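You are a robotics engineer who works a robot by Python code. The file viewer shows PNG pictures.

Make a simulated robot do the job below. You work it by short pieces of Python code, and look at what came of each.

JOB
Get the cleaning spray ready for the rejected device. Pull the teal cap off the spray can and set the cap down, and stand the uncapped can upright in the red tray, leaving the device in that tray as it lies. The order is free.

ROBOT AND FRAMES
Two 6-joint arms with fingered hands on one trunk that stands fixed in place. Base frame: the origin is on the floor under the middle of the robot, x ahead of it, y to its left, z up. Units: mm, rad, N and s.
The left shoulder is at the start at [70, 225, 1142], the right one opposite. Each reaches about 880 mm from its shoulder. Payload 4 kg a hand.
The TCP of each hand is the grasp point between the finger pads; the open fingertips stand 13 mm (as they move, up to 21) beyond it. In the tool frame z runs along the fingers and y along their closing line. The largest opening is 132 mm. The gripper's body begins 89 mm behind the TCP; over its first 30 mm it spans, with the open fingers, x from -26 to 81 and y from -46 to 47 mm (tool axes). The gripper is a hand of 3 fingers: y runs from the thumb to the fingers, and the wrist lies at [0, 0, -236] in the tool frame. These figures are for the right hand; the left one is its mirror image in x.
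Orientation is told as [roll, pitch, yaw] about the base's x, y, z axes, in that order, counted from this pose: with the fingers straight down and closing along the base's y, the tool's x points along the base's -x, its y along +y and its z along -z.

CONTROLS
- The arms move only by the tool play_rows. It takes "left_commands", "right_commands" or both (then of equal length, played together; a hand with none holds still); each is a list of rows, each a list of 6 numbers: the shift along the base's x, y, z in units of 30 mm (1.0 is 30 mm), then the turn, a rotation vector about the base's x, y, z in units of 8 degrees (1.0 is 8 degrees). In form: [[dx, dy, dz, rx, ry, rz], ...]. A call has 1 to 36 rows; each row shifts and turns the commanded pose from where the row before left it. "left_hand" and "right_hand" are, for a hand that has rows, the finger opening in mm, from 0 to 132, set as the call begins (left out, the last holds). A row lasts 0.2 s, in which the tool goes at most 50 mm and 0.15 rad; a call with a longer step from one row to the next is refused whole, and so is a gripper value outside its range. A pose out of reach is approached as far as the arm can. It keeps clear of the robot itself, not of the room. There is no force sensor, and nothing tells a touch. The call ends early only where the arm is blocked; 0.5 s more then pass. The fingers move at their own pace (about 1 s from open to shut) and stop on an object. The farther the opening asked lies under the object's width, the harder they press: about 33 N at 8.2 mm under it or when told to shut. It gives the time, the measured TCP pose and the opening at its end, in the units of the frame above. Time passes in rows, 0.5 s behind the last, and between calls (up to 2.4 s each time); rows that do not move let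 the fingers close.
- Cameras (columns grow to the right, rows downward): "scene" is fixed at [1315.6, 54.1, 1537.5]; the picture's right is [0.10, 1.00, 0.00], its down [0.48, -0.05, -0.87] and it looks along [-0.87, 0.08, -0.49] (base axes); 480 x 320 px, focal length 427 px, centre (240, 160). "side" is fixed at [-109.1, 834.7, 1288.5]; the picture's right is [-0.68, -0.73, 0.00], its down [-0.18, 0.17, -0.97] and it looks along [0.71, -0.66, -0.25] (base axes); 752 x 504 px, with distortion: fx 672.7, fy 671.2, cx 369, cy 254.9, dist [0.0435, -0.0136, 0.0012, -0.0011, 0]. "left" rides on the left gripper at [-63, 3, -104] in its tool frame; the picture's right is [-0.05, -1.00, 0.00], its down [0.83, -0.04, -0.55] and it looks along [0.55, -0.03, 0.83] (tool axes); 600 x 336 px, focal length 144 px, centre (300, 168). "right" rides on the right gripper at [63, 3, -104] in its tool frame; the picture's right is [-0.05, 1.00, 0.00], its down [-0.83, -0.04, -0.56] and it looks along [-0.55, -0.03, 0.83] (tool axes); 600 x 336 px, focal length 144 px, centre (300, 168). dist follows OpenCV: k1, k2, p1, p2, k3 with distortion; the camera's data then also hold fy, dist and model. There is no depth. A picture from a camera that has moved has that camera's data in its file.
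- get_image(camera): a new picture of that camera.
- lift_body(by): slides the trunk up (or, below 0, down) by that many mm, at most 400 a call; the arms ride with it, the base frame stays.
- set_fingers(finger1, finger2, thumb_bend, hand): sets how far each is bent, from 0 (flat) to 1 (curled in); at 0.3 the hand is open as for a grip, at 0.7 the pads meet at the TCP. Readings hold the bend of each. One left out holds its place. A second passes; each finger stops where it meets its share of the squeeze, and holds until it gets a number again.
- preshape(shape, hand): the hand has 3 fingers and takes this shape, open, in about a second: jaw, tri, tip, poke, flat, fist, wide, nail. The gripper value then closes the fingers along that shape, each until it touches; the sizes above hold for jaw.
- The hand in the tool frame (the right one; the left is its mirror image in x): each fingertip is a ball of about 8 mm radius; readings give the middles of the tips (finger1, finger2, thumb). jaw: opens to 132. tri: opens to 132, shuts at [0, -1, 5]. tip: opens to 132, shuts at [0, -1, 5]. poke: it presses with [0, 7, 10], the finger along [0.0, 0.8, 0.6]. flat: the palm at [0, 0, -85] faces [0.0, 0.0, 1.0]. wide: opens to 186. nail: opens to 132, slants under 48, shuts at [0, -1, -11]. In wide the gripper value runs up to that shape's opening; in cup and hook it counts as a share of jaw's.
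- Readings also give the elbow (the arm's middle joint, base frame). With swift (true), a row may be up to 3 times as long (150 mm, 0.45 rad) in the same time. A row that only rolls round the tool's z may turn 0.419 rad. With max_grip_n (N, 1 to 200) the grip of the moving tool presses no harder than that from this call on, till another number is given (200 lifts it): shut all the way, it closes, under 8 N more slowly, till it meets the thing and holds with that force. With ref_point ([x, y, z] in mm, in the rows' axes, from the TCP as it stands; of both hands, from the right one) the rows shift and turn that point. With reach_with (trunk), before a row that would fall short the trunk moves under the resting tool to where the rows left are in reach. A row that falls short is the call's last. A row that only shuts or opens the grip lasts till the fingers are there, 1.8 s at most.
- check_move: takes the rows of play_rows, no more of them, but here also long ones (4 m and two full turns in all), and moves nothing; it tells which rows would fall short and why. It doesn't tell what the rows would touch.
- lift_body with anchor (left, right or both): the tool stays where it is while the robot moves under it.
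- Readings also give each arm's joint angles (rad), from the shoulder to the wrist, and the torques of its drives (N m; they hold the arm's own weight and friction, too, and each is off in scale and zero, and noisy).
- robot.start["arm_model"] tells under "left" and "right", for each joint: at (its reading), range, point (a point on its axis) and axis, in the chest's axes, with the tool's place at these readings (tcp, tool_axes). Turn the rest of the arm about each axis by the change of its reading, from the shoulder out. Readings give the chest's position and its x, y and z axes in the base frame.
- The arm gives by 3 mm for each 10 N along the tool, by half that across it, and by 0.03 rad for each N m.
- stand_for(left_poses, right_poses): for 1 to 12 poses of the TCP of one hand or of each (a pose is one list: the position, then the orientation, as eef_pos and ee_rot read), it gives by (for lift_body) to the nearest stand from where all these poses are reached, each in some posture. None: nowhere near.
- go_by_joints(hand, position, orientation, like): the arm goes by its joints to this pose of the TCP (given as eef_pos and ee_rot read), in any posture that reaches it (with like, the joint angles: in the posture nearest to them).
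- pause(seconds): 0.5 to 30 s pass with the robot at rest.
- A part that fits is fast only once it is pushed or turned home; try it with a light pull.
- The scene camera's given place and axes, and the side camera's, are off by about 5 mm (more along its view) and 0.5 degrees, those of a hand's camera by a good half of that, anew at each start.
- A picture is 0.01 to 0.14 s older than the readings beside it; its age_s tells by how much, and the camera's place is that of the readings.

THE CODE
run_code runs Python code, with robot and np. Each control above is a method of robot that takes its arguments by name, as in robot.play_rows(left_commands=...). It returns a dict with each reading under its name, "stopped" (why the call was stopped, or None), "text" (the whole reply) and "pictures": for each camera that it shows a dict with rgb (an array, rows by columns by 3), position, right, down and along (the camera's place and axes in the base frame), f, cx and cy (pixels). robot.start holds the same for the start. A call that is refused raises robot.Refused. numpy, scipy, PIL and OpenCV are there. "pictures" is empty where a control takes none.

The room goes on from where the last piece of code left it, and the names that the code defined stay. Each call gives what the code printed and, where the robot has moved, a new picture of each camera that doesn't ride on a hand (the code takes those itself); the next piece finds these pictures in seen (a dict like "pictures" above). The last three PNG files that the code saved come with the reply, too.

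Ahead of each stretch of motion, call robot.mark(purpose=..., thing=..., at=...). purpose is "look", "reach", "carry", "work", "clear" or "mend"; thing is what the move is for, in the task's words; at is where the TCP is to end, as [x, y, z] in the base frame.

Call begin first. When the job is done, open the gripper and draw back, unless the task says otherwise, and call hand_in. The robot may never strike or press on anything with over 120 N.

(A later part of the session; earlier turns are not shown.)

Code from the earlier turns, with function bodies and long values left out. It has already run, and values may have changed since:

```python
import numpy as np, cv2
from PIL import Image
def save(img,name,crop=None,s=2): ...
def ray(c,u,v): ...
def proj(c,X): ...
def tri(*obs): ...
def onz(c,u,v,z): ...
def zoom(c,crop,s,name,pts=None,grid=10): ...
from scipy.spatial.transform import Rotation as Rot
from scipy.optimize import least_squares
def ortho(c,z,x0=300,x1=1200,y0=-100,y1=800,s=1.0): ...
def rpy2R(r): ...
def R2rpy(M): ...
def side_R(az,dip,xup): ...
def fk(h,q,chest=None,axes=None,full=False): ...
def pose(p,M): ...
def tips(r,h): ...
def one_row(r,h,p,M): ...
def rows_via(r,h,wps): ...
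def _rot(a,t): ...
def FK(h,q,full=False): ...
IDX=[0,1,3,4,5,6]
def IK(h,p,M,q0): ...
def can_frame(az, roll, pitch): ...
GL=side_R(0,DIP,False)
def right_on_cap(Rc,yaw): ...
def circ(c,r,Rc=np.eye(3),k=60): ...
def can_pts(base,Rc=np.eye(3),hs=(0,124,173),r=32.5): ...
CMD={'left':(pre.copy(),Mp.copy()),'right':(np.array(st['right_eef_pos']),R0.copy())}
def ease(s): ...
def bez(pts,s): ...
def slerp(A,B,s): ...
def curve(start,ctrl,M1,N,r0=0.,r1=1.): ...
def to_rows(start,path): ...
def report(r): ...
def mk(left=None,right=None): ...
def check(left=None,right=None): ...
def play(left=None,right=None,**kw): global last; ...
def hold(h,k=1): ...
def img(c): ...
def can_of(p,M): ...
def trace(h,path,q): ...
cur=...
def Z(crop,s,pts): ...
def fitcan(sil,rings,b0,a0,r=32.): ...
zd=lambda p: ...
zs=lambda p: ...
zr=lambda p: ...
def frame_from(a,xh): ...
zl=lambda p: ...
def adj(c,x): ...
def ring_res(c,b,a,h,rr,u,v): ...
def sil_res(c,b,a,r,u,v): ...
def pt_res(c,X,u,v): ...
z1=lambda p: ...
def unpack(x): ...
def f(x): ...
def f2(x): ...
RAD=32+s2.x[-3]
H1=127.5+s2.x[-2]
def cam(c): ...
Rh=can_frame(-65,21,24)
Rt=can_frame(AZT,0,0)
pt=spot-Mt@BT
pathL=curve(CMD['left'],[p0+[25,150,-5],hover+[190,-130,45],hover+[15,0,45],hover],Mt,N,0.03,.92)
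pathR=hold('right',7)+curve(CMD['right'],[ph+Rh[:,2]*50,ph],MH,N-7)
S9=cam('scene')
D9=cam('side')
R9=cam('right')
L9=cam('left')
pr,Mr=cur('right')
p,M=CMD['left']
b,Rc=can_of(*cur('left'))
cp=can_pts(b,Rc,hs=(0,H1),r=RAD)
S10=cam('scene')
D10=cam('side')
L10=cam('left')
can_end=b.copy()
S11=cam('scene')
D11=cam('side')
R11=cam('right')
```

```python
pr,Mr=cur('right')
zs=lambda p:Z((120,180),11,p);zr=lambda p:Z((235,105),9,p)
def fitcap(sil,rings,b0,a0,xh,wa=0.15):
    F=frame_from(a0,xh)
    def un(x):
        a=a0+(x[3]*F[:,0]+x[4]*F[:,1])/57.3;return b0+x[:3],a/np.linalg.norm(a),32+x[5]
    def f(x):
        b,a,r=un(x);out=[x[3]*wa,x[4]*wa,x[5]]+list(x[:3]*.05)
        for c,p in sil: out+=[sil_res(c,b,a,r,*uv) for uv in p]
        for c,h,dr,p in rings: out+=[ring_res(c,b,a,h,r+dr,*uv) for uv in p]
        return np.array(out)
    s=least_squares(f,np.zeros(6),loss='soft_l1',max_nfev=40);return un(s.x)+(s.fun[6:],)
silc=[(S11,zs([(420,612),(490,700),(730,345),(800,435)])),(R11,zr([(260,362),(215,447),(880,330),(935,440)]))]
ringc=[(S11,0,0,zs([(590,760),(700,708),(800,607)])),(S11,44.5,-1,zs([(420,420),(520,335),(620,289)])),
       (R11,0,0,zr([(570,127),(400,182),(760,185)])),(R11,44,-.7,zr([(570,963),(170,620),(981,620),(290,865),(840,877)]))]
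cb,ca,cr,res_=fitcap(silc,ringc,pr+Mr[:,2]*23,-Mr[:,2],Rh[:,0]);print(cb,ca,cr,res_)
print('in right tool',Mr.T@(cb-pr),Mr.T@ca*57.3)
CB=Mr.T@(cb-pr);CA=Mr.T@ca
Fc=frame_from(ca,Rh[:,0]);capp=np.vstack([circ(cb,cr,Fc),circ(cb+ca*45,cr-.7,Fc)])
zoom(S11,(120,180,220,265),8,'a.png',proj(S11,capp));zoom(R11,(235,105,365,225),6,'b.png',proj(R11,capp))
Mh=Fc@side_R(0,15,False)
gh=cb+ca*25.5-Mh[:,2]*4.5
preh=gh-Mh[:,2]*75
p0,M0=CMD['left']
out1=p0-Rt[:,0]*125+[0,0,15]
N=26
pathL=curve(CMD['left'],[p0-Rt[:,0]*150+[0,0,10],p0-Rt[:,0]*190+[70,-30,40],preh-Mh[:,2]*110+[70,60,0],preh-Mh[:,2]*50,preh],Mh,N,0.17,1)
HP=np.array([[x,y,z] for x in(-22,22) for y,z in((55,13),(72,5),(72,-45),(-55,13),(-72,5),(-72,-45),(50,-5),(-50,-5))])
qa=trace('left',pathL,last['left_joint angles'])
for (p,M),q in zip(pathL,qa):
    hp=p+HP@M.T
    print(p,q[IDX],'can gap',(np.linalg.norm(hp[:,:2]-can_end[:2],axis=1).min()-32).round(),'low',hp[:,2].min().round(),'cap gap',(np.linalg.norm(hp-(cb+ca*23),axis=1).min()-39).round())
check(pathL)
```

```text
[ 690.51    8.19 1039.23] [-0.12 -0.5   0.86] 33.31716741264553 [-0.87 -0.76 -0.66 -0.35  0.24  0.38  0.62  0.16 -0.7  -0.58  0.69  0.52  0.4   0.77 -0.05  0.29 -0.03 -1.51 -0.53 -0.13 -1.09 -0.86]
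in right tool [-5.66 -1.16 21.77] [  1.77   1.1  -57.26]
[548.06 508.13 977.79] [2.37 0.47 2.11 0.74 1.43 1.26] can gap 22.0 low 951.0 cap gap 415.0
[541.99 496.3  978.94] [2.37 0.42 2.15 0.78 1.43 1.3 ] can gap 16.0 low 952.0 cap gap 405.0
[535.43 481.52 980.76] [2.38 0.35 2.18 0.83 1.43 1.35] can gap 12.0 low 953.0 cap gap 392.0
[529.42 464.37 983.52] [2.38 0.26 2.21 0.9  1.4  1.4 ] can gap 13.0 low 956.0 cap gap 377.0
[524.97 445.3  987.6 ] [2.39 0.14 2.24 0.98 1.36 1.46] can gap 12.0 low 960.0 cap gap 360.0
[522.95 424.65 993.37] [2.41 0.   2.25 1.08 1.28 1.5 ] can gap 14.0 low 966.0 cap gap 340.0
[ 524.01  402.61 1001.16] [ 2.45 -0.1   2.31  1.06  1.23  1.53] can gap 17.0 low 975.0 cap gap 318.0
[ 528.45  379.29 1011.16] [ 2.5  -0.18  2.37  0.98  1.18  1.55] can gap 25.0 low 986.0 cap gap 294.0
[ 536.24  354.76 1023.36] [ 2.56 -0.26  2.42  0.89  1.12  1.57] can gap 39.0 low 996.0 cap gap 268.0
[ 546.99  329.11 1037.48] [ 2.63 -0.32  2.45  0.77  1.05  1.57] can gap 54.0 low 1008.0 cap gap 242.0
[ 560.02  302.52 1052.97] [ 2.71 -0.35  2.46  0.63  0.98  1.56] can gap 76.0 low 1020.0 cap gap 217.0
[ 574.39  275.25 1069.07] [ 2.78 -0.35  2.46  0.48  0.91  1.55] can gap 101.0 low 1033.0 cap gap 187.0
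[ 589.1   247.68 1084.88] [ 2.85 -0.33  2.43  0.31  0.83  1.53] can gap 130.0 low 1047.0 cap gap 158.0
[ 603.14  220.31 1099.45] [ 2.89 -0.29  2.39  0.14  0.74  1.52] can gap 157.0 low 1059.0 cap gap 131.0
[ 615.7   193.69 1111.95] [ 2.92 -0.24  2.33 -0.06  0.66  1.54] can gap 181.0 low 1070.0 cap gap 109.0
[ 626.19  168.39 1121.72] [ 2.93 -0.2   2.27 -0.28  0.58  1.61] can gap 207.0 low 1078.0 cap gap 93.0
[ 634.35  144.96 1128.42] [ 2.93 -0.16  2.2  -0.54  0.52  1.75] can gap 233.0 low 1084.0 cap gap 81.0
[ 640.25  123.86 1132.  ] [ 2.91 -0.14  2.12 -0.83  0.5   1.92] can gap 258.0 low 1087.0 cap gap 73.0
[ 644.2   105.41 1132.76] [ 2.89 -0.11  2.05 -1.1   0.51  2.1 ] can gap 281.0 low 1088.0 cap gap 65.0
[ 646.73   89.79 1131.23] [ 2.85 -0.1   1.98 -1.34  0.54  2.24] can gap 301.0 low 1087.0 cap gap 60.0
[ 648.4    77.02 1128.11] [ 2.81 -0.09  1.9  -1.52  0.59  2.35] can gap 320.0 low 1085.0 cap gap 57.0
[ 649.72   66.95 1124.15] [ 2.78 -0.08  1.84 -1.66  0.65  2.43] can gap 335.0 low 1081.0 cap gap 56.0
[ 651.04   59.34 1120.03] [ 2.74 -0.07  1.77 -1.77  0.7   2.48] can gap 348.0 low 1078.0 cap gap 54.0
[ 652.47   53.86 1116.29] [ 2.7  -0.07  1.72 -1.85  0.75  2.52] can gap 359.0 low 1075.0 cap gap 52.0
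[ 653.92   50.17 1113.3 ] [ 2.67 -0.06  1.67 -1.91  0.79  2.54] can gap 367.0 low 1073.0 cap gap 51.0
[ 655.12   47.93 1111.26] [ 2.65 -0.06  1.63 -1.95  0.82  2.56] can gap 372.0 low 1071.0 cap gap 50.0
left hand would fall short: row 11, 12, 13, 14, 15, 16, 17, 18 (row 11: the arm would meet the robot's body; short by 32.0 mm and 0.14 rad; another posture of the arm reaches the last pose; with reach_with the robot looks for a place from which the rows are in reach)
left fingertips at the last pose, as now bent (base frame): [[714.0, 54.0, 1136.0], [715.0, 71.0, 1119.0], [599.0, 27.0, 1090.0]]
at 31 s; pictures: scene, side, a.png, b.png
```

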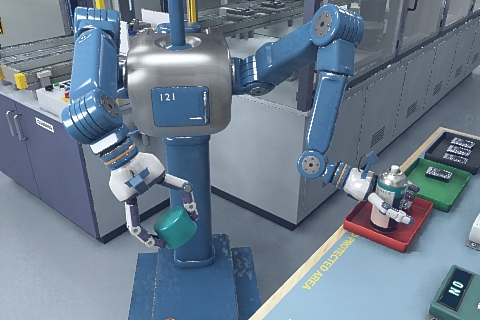

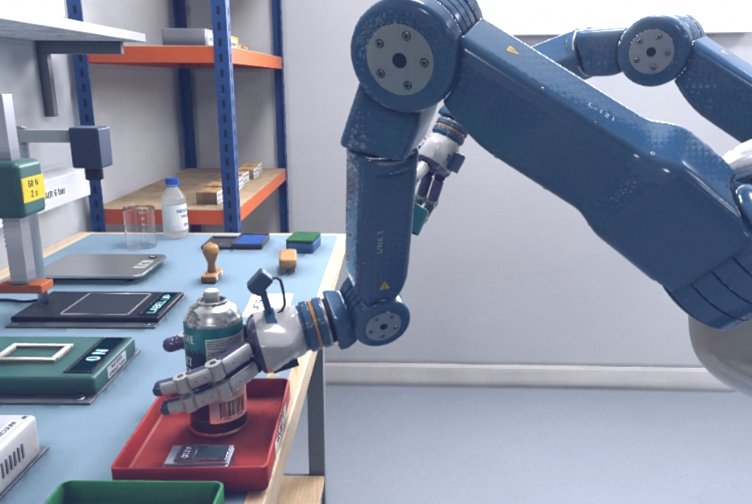

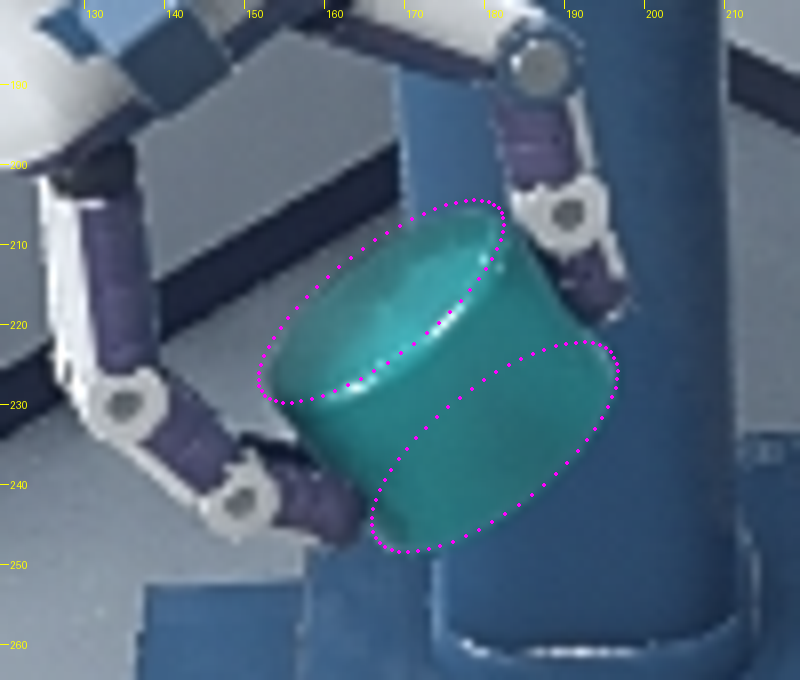

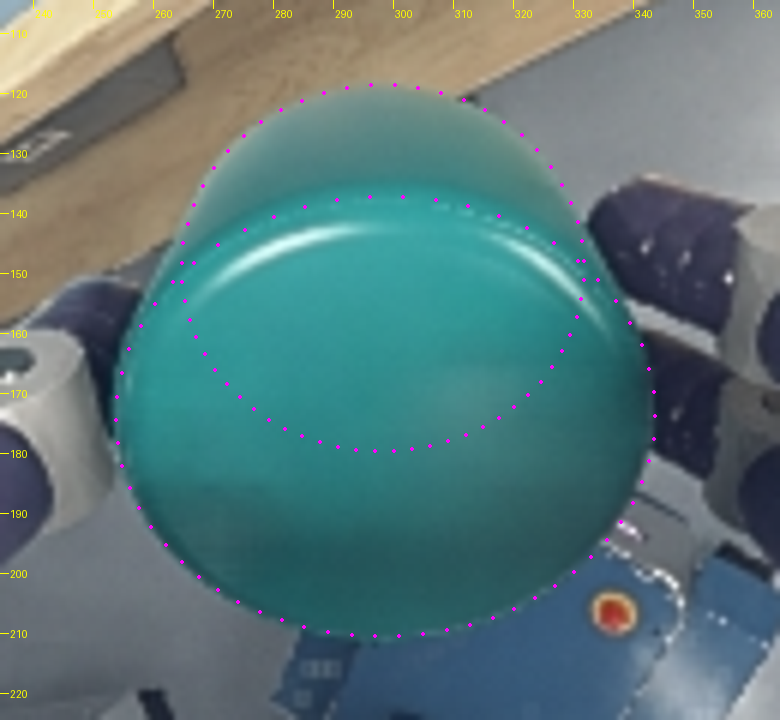

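```python
from scipy.ndimage import gaussian_filter1d
def flow(h,start,segs,N,qnow,sig=14):
    # segs: list of (kind,p,M); kind 'c' straight, 'j' by joints; corners are rounded
    p0,M0=start;q=IK(h,p0,M0,qnow)[0];Q=[q]
    for kind,p,M,*sd in segs:
        if kind=='c':
            for s_ in np.linspace(0,1,9)[1:]:
                q=IK(h,p0+(p-p0)*s_,slerp(M0,M,s_),q)[0];Q.append(q)
        else:
            q1=IK(h,p,M,sd[0])[0]
            Q+= [q+(q1-q)*s_ for s_ in np.linspace(0,1,31)[1:]];q=q1
        p0,M0=p,M
    Q=np.array(Q)
    def arclen(Q):
        PP=[FK(h,x) for x in Q]
        return np.r_[0,np.cumsum([np.hypot(np.linalg.norm(PP[i+1][0]-PP[i][0]),280*np.linalg.norm(Rot.from_matrix(PP[i+1][1]@PP[i][1].T).as_rotvec())) for i in range(len(Q)-1)])]
    s_=arclen(Q);ss=np.linspace(0,s_[-1],int(s_[-1]/2));Q=np.array([np.interp(ss,s_,Q[:,j]) for j in range(7)]).T
    k=4*sig;Qp=np.vstack([2*Q[0]-Q[k:0:-1],Q,2*Q[-1]-Q[-2:-k-2:-1]]);Q=gaussian_filter1d(Qp,sig,axis=0)[k:-k]
    s_=arclen(Q);out=[]
    for i in range(1,N+1):
        x=ease(i/N)*s_[-1];out.append(FK(h,[np.interp(x,s_,Q[:,j]) for j in range(7)]))
    out[-1]=(segs[-1][1],segs[-1][2]);return out
p0,M0=CMD['left']
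ret=p0-Rt[:,0]*115+[0,0,15]
N=26
pathL=flow('left',CMD['left'],[('c',ret,M0),('j',preh,Mh,[2.65,-.06,0,1.63,-1.95,.82,2.56])],N,last['left_joint angles'],sig=9)
qa=trace('left',pathL,last['left_joint angles'])
for (p,M),q in zip(pathL,qa):
    hp=p+HP@M.T
    print(p,q[IDX],'can gap',(np.linalg.norm(hp[:,:2]-can_end[:2],axis=1).min()-32).round(),'low',hp[:,2].min().round(),'cap gap',(np.linalg.norm(hp-(cb+ca*23),axis=1).min()-39).round())
check(pathL)
```

```text
[546.72 504.1  978.71] [2.37 0.45 2.12 0.75 1.43 1.27] can gap 19.0 low 951.0 cap gap 411.0
[537.03 486.41 981.25] [2.38 0.38 2.17 0.81 1.43 1.33] can gap 13.0 low 954.0 cap gap 396.0
[524.21 463.64 984.64] [2.39 0.27 2.23 0.89 1.41 1.41] can gap 17.0 low 957.0 cap gap 377.0
[508.93 436.05 988.9 ] [2.41 0.09 2.3  1.   1.35 1.51] can gap 27.0 low 962.0 cap gap 356.0
[512.67 409.6  994.6 ] [ 2.43 -0.06  2.33  1.04  1.27  1.61] can gap 26.0 low 966.0 cap gap 329.0
[538.61 395.35 999.68] [ 2.44 -0.06  2.31  0.95  1.25  1.64] can gap 9.0 low 968.0 cap gap 305.0
[ 565.92  378.41 1006.5 ] [ 2.45 -0.06  2.29  0.84  1.24  1.68] can gap 10.0 low 972.0 cap gap 279.0
[ 593.29  358.07 1015.2 ] [ 2.45 -0.06  2.26  0.73  1.22  1.71] can gap 29.0 low 978.0 cap gap 251.0
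[ 619.75  334.3  1025.79] [ 2.46 -0.06  2.23  0.6   1.2   1.75] can gap 63.0 low 986.0 cap gap 222.0
[ 644.27  307.25 1038.06] [ 2.47 -0.06  2.2   0.47  1.18  1.79] can gap 95.0 low 996.0 cap gap 192.0
[ 665.89  277.25 1051.67] [ 2.48 -0.06  2.17  0.33  1.16  1.84] can gap 126.0 low 1008.0 cap gap 162.0
[ 683.75  244.84 1066.12] [ 2.49 -0.06  2.13  0.18  1.14  1.88] can gap 161.0 low 1022.0 cap gap 133.0
[ 697.16  210.76 1080.74] [ 2.5  -0.06  2.1   0.03  1.12  1.93] can gap 196.0 low 1037.0 cap gap 102.0
[ 705.63  175.97 1094.74] [ 2.52 -0.06  2.06 -0.13  1.09  1.98] can gap 231.0 low 1052.0 cap gap 72.0
[ 709.01  141.63 1107.27] [ 2.53 -0.06  2.02 -0.3   1.07  2.04] can gap 265.0 low 1066.0 cap gap 46.0
[ 707.49  109.13 1117.47] [ 2.54 -0.06  1.98 -0.48  1.04  2.09] can gap 297.0 low 1079.0 cap gap 30.0
[ 701.74   80.01 1124.64] [ 2.56 -0.06  1.93 -0.66  1.01  2.15] can gap 326.0 low 1090.0 cap gap 21.0
[ 692.88   55.85 1128.34] [ 2.57 -0.06  1.89 -0.85  0.99  2.21] can gap 347.0 low 1098.0 cap gap 19.0
[ 682.51   38.06 1128.64] [ 2.58 -0.06  1.85 -1.04  0.96  2.27] can gap 363.0 low 1102.0 cap gap 24.0
[ 672.44   27.4  1126.24] [ 2.6  -0.06  1.8  -1.23  0.93  2.33] can gap 373.0 low 1100.0 cap gap 30.0
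[ 664.21   23.63 1122.34] [ 2.61 -0.06  1.76 -1.4   0.9   2.39] can gap 378.0 low 1092.0 cap gap 35.0
[ 658.62   25.33 1118.28] [ 2.62 -0.06  1.72 -1.56  0.88  2.44] can gap 380.0 low 1085.0 cap gap 33.0
[ 655.62   30.48 1114.99] [ 2.63 -0.06  1.69 -1.7   0.86  2.48] can gap 379.0 low 1079.0 cap gap 36.0
[ 654.57   37.   1112.84] [ 2.64 -0.06  1.67 -1.81  0.84  2.51] can gap 376.0 low 1075.0 cap gap 40.0
[ 654.64   43.22 1111.71] [ 2.65 -0.06  1.65 -1.89  0.83  2.54] can gap 374.0 low 1072.0 cap gap 46.0
[ 655.12   47.93 1111.26] [ 2.65 -0.06  1.63 -1.95  0.82  2.56] can gap 372.0 low 1071.0 cap gap 50.0
Traceback (most recent call last):
  File "code35", line 32, in <module>
    check(pathL)
    ~~~~~^^^^^^^
  File "code16", line 34, in check
    print(robot.check_move(**mk(left,right))['text'])
                             ~~^^^^^^^^^^^^
  File "code16", line 30, in mk
    assert np.linalg.norm(a[:,:3],axis=1).max()*30<=50 and np.linalg.norm(a[:,3:],axis=1).max()*np.radians(8)<=0.15,(h,np.linalg.norm(a[:,:3],axis=1).max()*30,np.linalg.norm(a[:,3:],axis=1).max()*np.radians(8))
           ^^^^^^^^^^^^^^^^^^^^^^^^^^^^^^^^^^^^^^^^^^^^^^^^^^^^^^^^^^^^^^^^^^^^^^^^^^^^^^^^^^^^^^^^^^^^^^^^^^^^^^^^
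AssertionError: ('left', np.float64(39.728384907625035), np.float64(0.15647370806609018))
at 31 s; pictures: none, as the robot has not moved
```

```python
segs=[('c',p0-Rt[:,0]*125+[0,0,15],M0),
      ('c',np.array([550,350,1005.]),can_frame(40,1,0)@GL),
      ('c',np.array([635,275,1040.]),can_frame(10,5,5)@GL),
      ('c',np.array([650,165,1105.]),can_frame(-38,14,15)@GL),
      ('c',preh-Mh[:,2]*45,Mh),('c',preh,Mh)]
N=27
pathL=flow('left',CMD['left'],segs,N,last['left_joint angles'],sig=11)
qa=trace('left',pathL,last['left_joint angles'])
RP=pr+np.array([[x,y,z] for x in(-22,22) for y,z in((45,5),(62,-45),(-47,5),(-62,-45),(47,-90),(-47,-90),(-47,-140))]+[[81,0,-100],[81,0,-125]])@Mr.T
HP2=np.vstack([HP,[[-68,0,-98],[-84,0,-125]]])
for (p,M),q in zip(pathL,qa):
    hp=p+HP2@M.T
    print(p,q[IDX],'can gap',(np.linalg.norm(hp[:,:2]-can_end[:2],axis=1).min()-32).round(),'low',hp[:,2].min().round(),'cap gap',(np.linalg.norm(hp-(cb+ca*23),axis=1).min()-39).round(),'hand gap',np.linalg.norm(hp[:,None]-RP[None],axis=2).min().round())
check(pathL)
```

```text
[548.04 506.05 978.26] [2.37 0.46 2.12 0.75 1.42 1.26] can gap 13.0 low 951.0 cap gap 413.0 hand gap 412.0
[540.42 491.31 980.11] [2.38 0.4  2.16 0.79 1.43 1.31] can gap 13.0 low 953.0 cap gap 400.0 hand gap 398.0
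[530.07 472.53 982.62] [2.39 0.31 2.21 0.85 1.42 1.38] can gap 14.0 low 955.0 cap gap 384.0 hand gap 382.0
[517.47 449.94 985.71] [2.4  0.18 2.27 0.94 1.39 1.46] can gap 20.0 low 958.0 cap gap 366.0 hand gap 363.0
[503.5  423.68 989.64] [2.42 0.   2.32 1.05 1.31 1.56] can gap 33.0 low 962.0 cap gap 347.0 hand gap 342.0
[503.19 397.86 994.58] [ 2.45 -0.16  2.37  1.08  1.21  1.62] can gap 38.0 low 968.0 cap gap 323.0 hand gap 317.0
[518.85 380.88 998.22] [ 2.47 -0.19  2.38  1.    1.17  1.62] can gap 30.0 low 973.0 cap gap 301.0 hand gap 294.0
[ 536.56  363.67 1002.02] [ 2.5  -0.2   2.38  0.9   1.14  1.6 ] can gap 32.0 low 977.0 cap gap 278.0 hand gap 271.0
[ 555.31  346.03 1007.15] [ 2.52 -0.19  2.38  0.79  1.11  1.57] can gap 37.0 low 981.0 cap gap 255.0 hand gap 249.0
[ 574.81  328.59 1014.63] [ 2.56 -0.14  2.37  0.65  1.08  1.52] can gap 52.0 low 988.0 cap gap 233.0 hand gap 227.0
[ 594.93  310.7  1022.79] [ 2.6  -0.09  2.35  0.51  1.03  1.46] can gap 75.0 low 995.0 cap gap 212.0 hand gap 205.0
[ 615.46  292.37 1031.25] [ 2.63 -0.02  2.32  0.37  0.96  1.4 ] can gap 99.0 low 1002.0 cap gap 191.0 hand gap 185.0
[ 632.78  273.76 1040.6 ] [2.66 0.05 2.28 0.22 0.88 1.35] can gap 115.0 low 1011.0 cap gap 170.0 hand gap 165.0
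[ 638.34  254.99 1051.4 ] [2.7  0.12 2.26 0.06 0.79 1.3 ] can gap 130.0 low 1020.0 cap gap 149.0 hand gap 144.0
[ 640.91  236.18 1062.36] [ 2.74  0.19  2.24 -0.11  0.69  1.28] can gap 147.0 low 1029.0 cap gap 132.0 hand gap 127.0
[ 643.33  217.53 1073.31] [ 2.77  0.23  2.21 -0.32  0.58  1.33] can gap 166.0 low 1039.0 cap gap 117.0 hand gap 112.0
[ 645.62  199.41 1084.18] [ 2.79  0.26  2.15 -0.6   0.49  1.48] can gap 186.0 low 1048.0 cap gap 107.0 hand gap 99.0
[ 648.15  182.33 1095.  ] [ 2.8   0.26  2.09 -0.96  0.43  1.75] can gap 207.0 low 1058.0 cap gap 100.0 hand gap 91.0
[ 650.04  165.86 1104.97] [ 2.8   0.25  2.01 -1.34  0.44  2.06] can gap 228.0 low 1067.0 cap gap 95.0 hand gap 84.0
[ 648.45  147.89 1112.85] [ 2.79  0.21  1.94 -1.62  0.49  2.28] can gap 250.0 low 1074.0 cap gap 88.0 hand gap 75.0
[ 645.67  129.75 1119.91] [ 2.79  0.17  1.89 -1.79  0.57  2.42] can gap 272.0 low 1080.0 cap gap 85.0 hand gap 63.0
[ 643.05  113.09 1126.35] [ 2.78  0.12  1.83 -1.91  0.65  2.5 ] can gap 292.0 low 1086.0 cap gap 83.0 hand gap 56.0
[ 640.8    98.11 1131.94] [ 2.76  0.08  1.77 -1.99  0.72  2.56] can gap 311.0 low 1092.0 cap gap 84.0 hand gap 53.0
[ 640.18   83.56 1134.43] [ 2.74  0.04  1.71 -2.03  0.79  2.59] can gap 329.0 low 1094.0 cap gap 83.0 hand gap 51.0
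[ 644.87   67.77 1127.95] [ 2.71 -0.    1.67 -2.02  0.82  2.59] can gap 349.0 low 1088.0 cap gap 72.0 hand gap 39.0
[ 650.98   55.8  1118.36] [ 2.67 -0.04  1.65 -1.98  0.82  2.57] can gap 363.0 low 1078.0 cap gap 59.0 hand gap 31.0
[ 655.12   47.93 1111.26] [ 2.65 -0.06  1.63 -1.95  0.82  2.56] can gap 372.0 low 1071.0 cap gap 50.0 hand gap 28.0
every row is in reach
left fingertips at the last pose, as now bent (base frame): [[714.0, 54.0, 1135.0], [715.0, 71.0, 1118.0], [599.0, 27.0, 1090.0]]
at 31 s; pictures: scene, side
```

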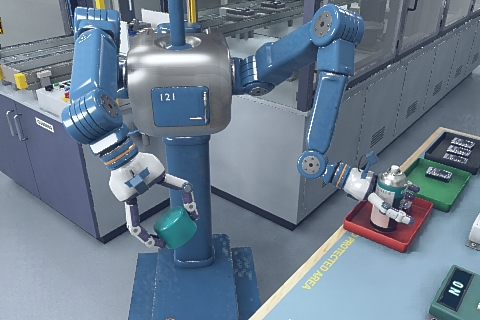

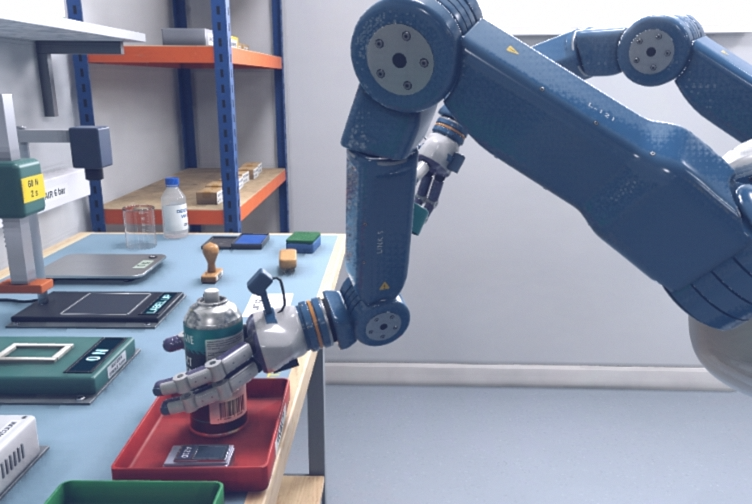

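```python
robot.mark(purpose='reach',thing='teal cap, to take it from the right hand',at=gh.round(1).tolist())
play(pathL)
pr,Mr=cur('right');cb=pr+Mr@CB;ca=Mr@CA
Fc=frame_from(ca,Rh[:,0]);capp=np.vstack([circ(cb,32.3,Fc),circ(cb+ca*45,31.6,Fc)])
L12=cam('left');S12=cam('scene');D12=cam('side');R12=cam('right')
zoom(L12,(200,40,400,220),6,'a.png',proj(L12,np.vstack([capp,tips(last,'left'),tips(last,'right')])))
zoom(S12,(100,120,280,270),6,'b.png',proj(S12,capp),grid=20)
zoom(D12,(100,260,330,504),4,'c.png',proj(D12,cp),grid=20)
```

```text
t 37.3 stopped None
left [ 654.7   49.7 1111.6] err [-0.42  1.77  0.34] [ 0.11 -0.17  0.02] w 109.3 q [ 2.66 -0.06  0.    1.64 -1.95  0.82  2.56] 
   tips [[-12.0, 63.3, 4.9], [11.8, 63.2, 4.8], [0.6, -64.0, 5.6]] tq [15.23, 1.93, 0.55, -5.07, 0.69, 0.13, -0.04]
right [ 692.6   -2.  1059.3] err [-2.4  0.  -0.7] [-0.17  0.4   0.28] w 57.3 q [ 2.33 -0.21  0.    1.03  0.71 -1.09  1.1 ] 
   tips [[12.0, 33.1, 4.8], [-12.3, 34.6, 5.6], [0.0, -38.7, 4.3]] tq [18.9, 2.35, 0.14, -4.77, 0.56, 0.08, 0.07]
at 37 s; pictures: scene, side, a.png, b.png, c.png
```

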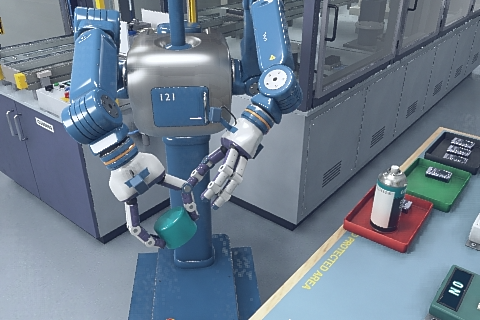

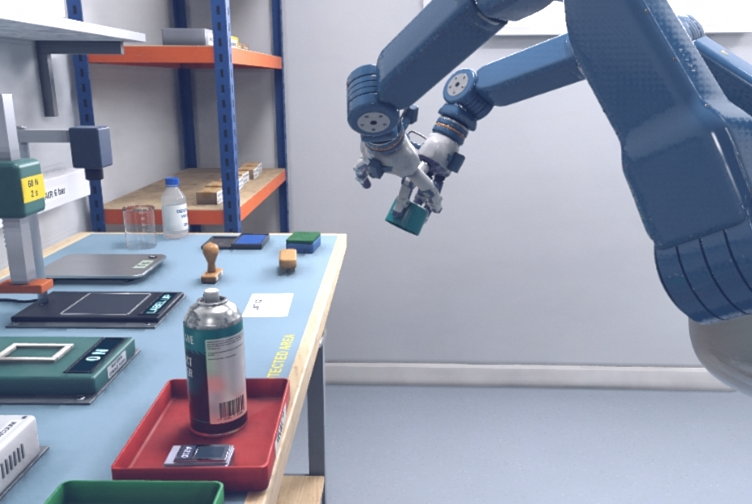

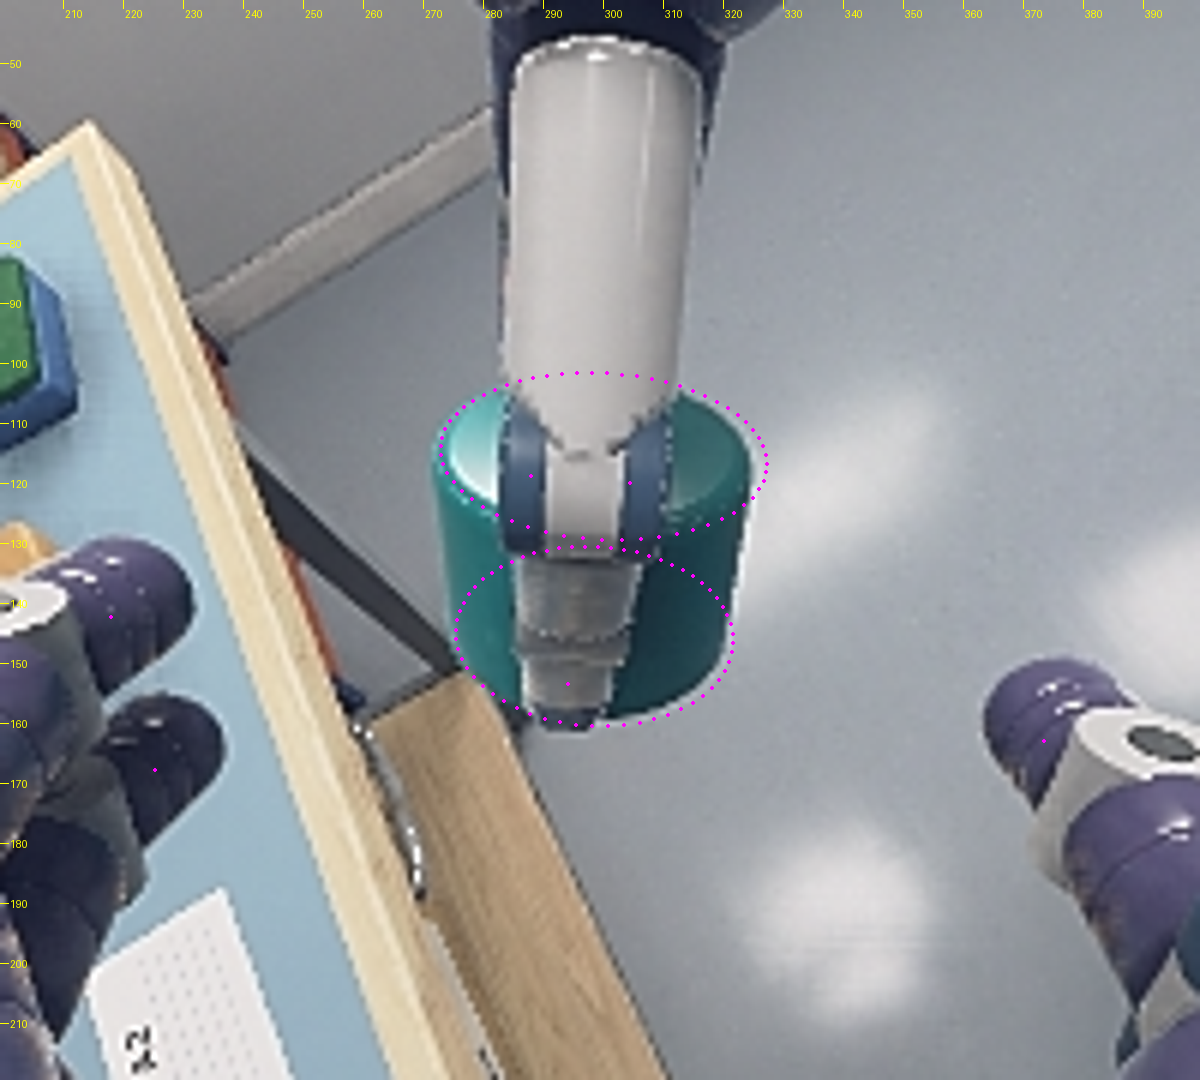

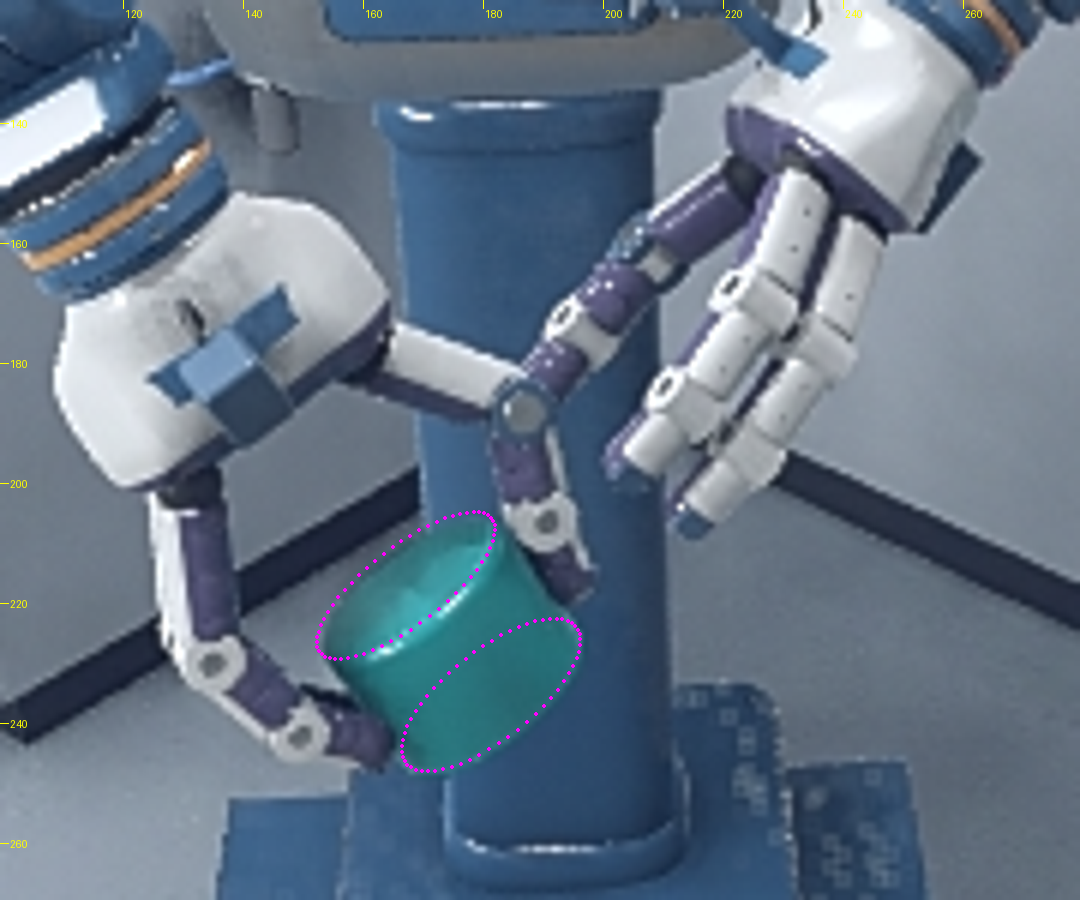

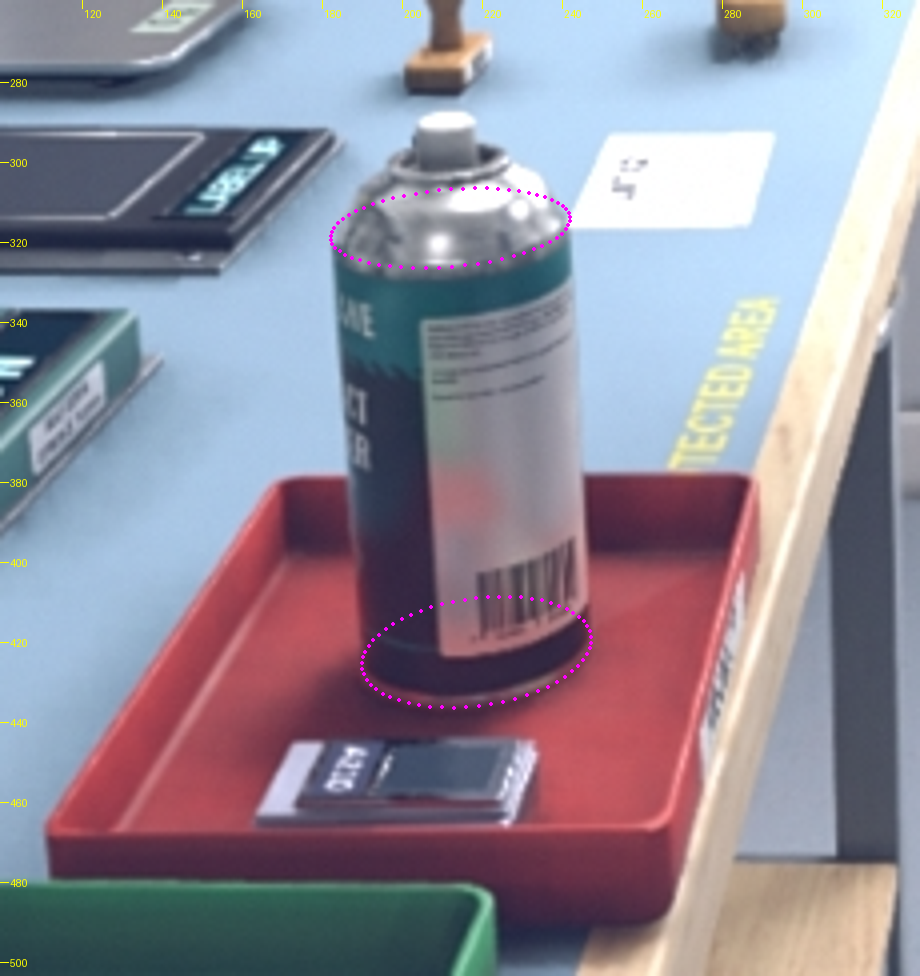

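```python
zl=lambda p:Z((200,40),6,p)
silc2=[(S12,silc[0][1]),(R12,silc[1][1]),(L12,zl([(436,500),(448,630),(748,500),(732,630)])),(L12,zl([(436,500),(448,630),(748,500),(732,630)]))]
ringc2=[(S12 if c is S11 else R12,h,dr,p) for c,h,dr,p in ringc]+[(L12,0,0,zl([(650,712),(490,692)])),(L12,44,-.7,zl([(465,415),(715,410)]))]
cb,ca,cr,res_=fitcap(silc2,ringc2,cb,ca,Rh[:,0]);print(cb,ca,cr,res_)
print('in right tool',Mr.T@(cb-pr),Mr.T@ca*57.3)
Fc=frame_from(ca,Rh[:,0]);Mh=Fc@side_R(0,15,False)
gh=cb+ca*25.5-Mh[:,2]*3
for nm,xy in (('thumb knuckle',(742,92)),('thumb distal',(782,295)),('thumb base',(420,20))):
    o,d=ray(S11,*Z((120,180),11,[xy])[0]);X=o+d*((pr+Mr[:,0]*11-o)@Mr[:,0])/(d@Mr[:,0]);X=X-Mr[:,0]*11
    print(nm,'right tool',Mr.T@(X-pr),'left tool at grip',Mh.T@(X-gh))
capp=np.vstack([circ(cb,cr,Fc),circ(cb+ca*45,cr-.7,Fc)])
zoom(D12,(350,150,470,250),9,'a.png',proj(D12,capp));zoom(L12,(240,80,360,180),8,'b.png',proj(L12,capp))
```

```text
[ 691.28    8.43 1040.24] [-0.09 -0.51  0.86] 32.395584551143685 [-0.21  0.25  0.41  0.4   0.32  0.48  0.66 -0.33 -0.78  0.32 -1.17  0.07 -0.78  0.32 -1.17  0.07 -0.81 -0.39  0.54  0.48  0.66  0.73  0.18  0.46 -0.18 -2.57 -1.2  -0.45
 -2.14 -1.98  0.77  0.61  1.73  0.75]
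in right tool [-4.51 -1.38 21.25] [  3.08   2.04 -57.18]
thumb knuckle right tool [  0.   -57.33 -49.79] left tool at grip [-27.03   0.62 -64.76]
thumb distal right tool [  0.   -43.82 -18.04] left tool at grip [ -0.68   2.34 -42.55]
thumb base right tool [  0.   -23.08 -90.51] left tool at grip [-75.94  -1.53 -43.92]
at 37 s; pictures: a.png, b.png
```

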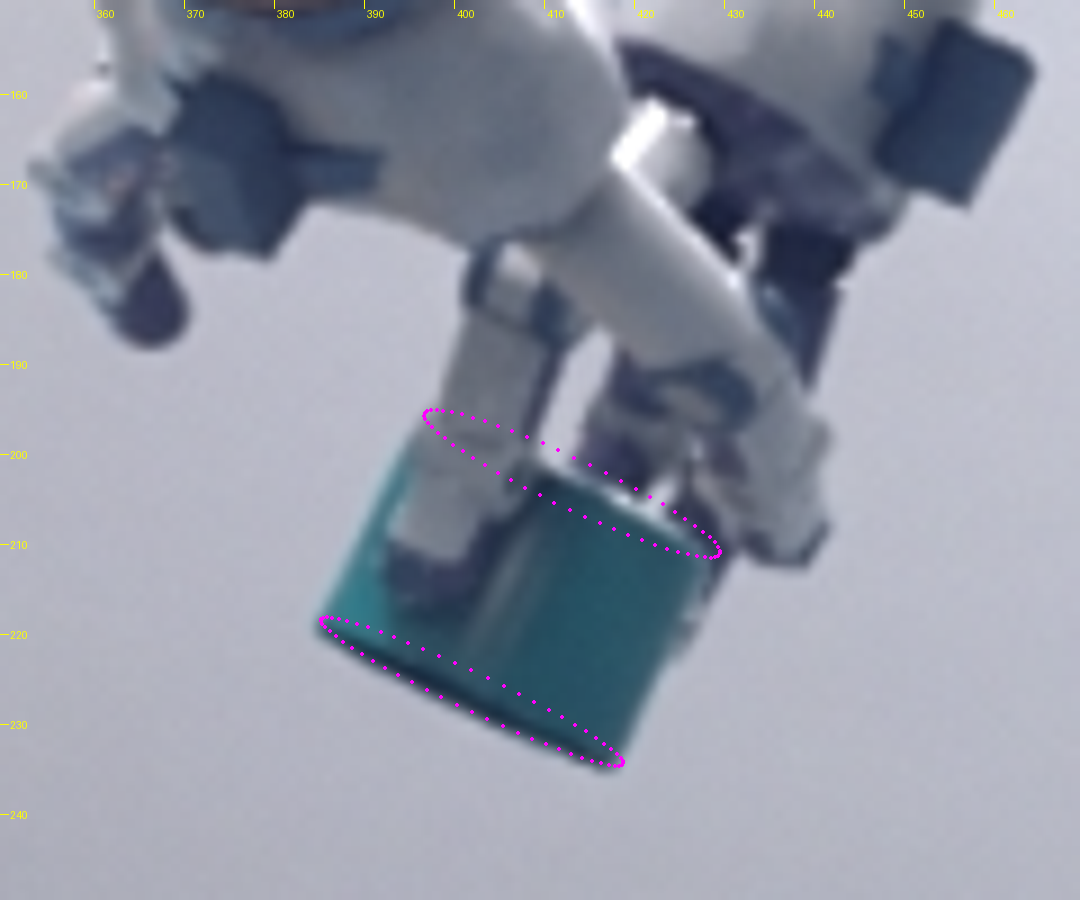

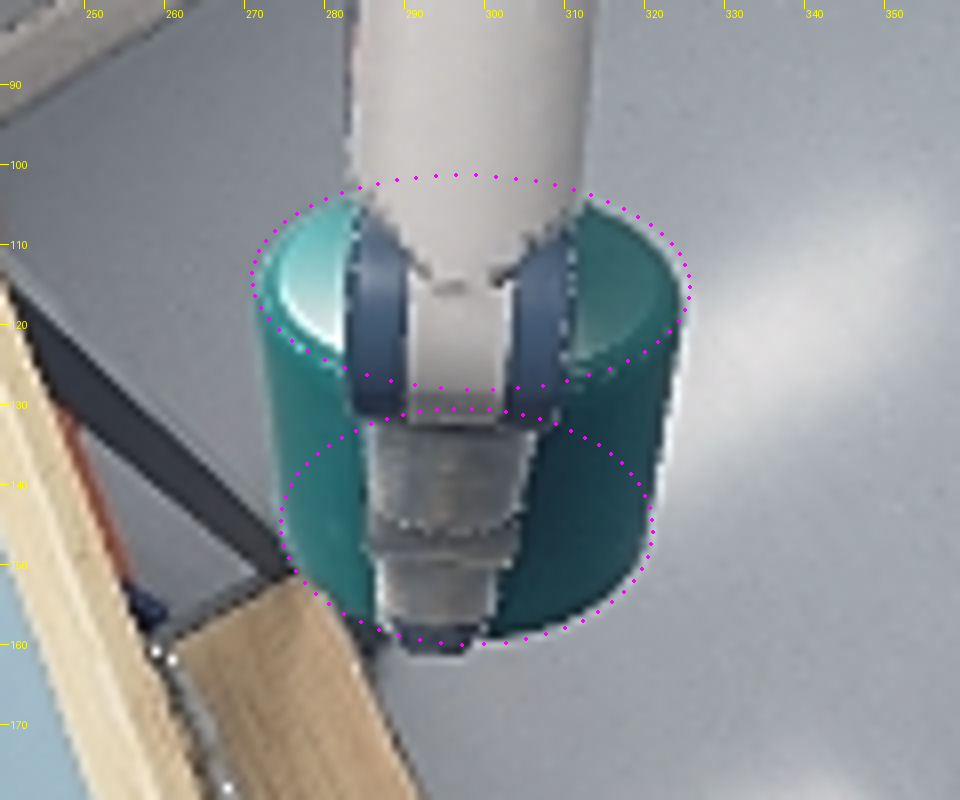

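```python
CB=Mr.T@(cb-pr);CA=np.array([2.2,1.4,-57.2]);CA/=np.linalg.norm(CA)
cb=pr+Mr@CB;ca=Mr@CA
Fc=frame_from(ca,Rh[:,0]);Mh=Fc@side_R(0,12,False)
gh=cb+ca*25-Mh[:,2]*2
pathL=curve(CMD['left'],[gh-Mh[:,2]*35,gh],Mh,7,0,.6)
tx=robot.check_move(**mk(pathL))['text'];print(tx)
if 'short' not in tx:
    play(pathL,left_hand=92)
    pr,Mr=cur('right');cb=pr+Mr@CB;ca=Mr@CA;pl,Ml=cur('left')
    Fc=frame_from(ca,Rh[:,0]);capp=np.vstack([circ(cb,32.3,Fc),circ(cb+ca*45,31.6,Fc)])
    print('left tips in cap frame\n',(tips(last,'left')-cb)@Fc)
    L13=cam('left');S13=cam('scene');R13=cam('right')
    zoom(L13,(150,40,450,280),4,'a.png',proj(L13,np.vstack([capp,tips(last,'left')])),grid=20)
    zoom(S13,(110,140,260,270),7,'b.png',proj(S13,np.vstack([capp,tips(last,'left')])),grid=20)
    zoom(R13,(150,40,450,280),4,'c.png',proj(R13,np.vstack([capp,tips(last,'left')])),grid=20)
```

```text
every row is in reach
left fingertips at the last pose, as now bent (base frame): [[747.0, 4.0, 1087.0], [747.0, 20.0, 1069.0], [631.0, -24.0, 1042.0]]
t 39.7 stopped None
left [ 688.    -2.7 1063.4] err [0.31 0.07 0.55] [-0.12  0.25  0.37] w 90.2 q [ 2.47 -0.17  0.    1.51 -1.75  0.81  2.48] 
   tips [[-12.1, 54.0, 5.1], [12.2, 53.5, 6.1], [0.1, -54.6, 5.7]] tq [16.36, 2.46, 0.55, -5.18, 0.63, 0.25, 0.01]
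right [ 692.5   -2.1 1059.9] err [-2.5 -0.1 -0.1] [-0.17  0.4   0.28] w 57.3 q [ 2.32 -0.21  0.    1.03  0.71 -1.09  1.1 ] 
   tips [[12.0, 33.1, 4.8], [-12.3, 34.6, 5.6], [0.0, -38.7, 4.3]] tq [19.12, 2.33, 0.05, -4.82, 0.58, 0.13, 0.09]
left tips in cap frame
 [[  5.42  54.51  35.62]
 [  1.32  53.82  11.65]
 [  3.83 -54.18  24.34]]
at 40 s; pictures: scene, side, a.png, b.png, c.png
```

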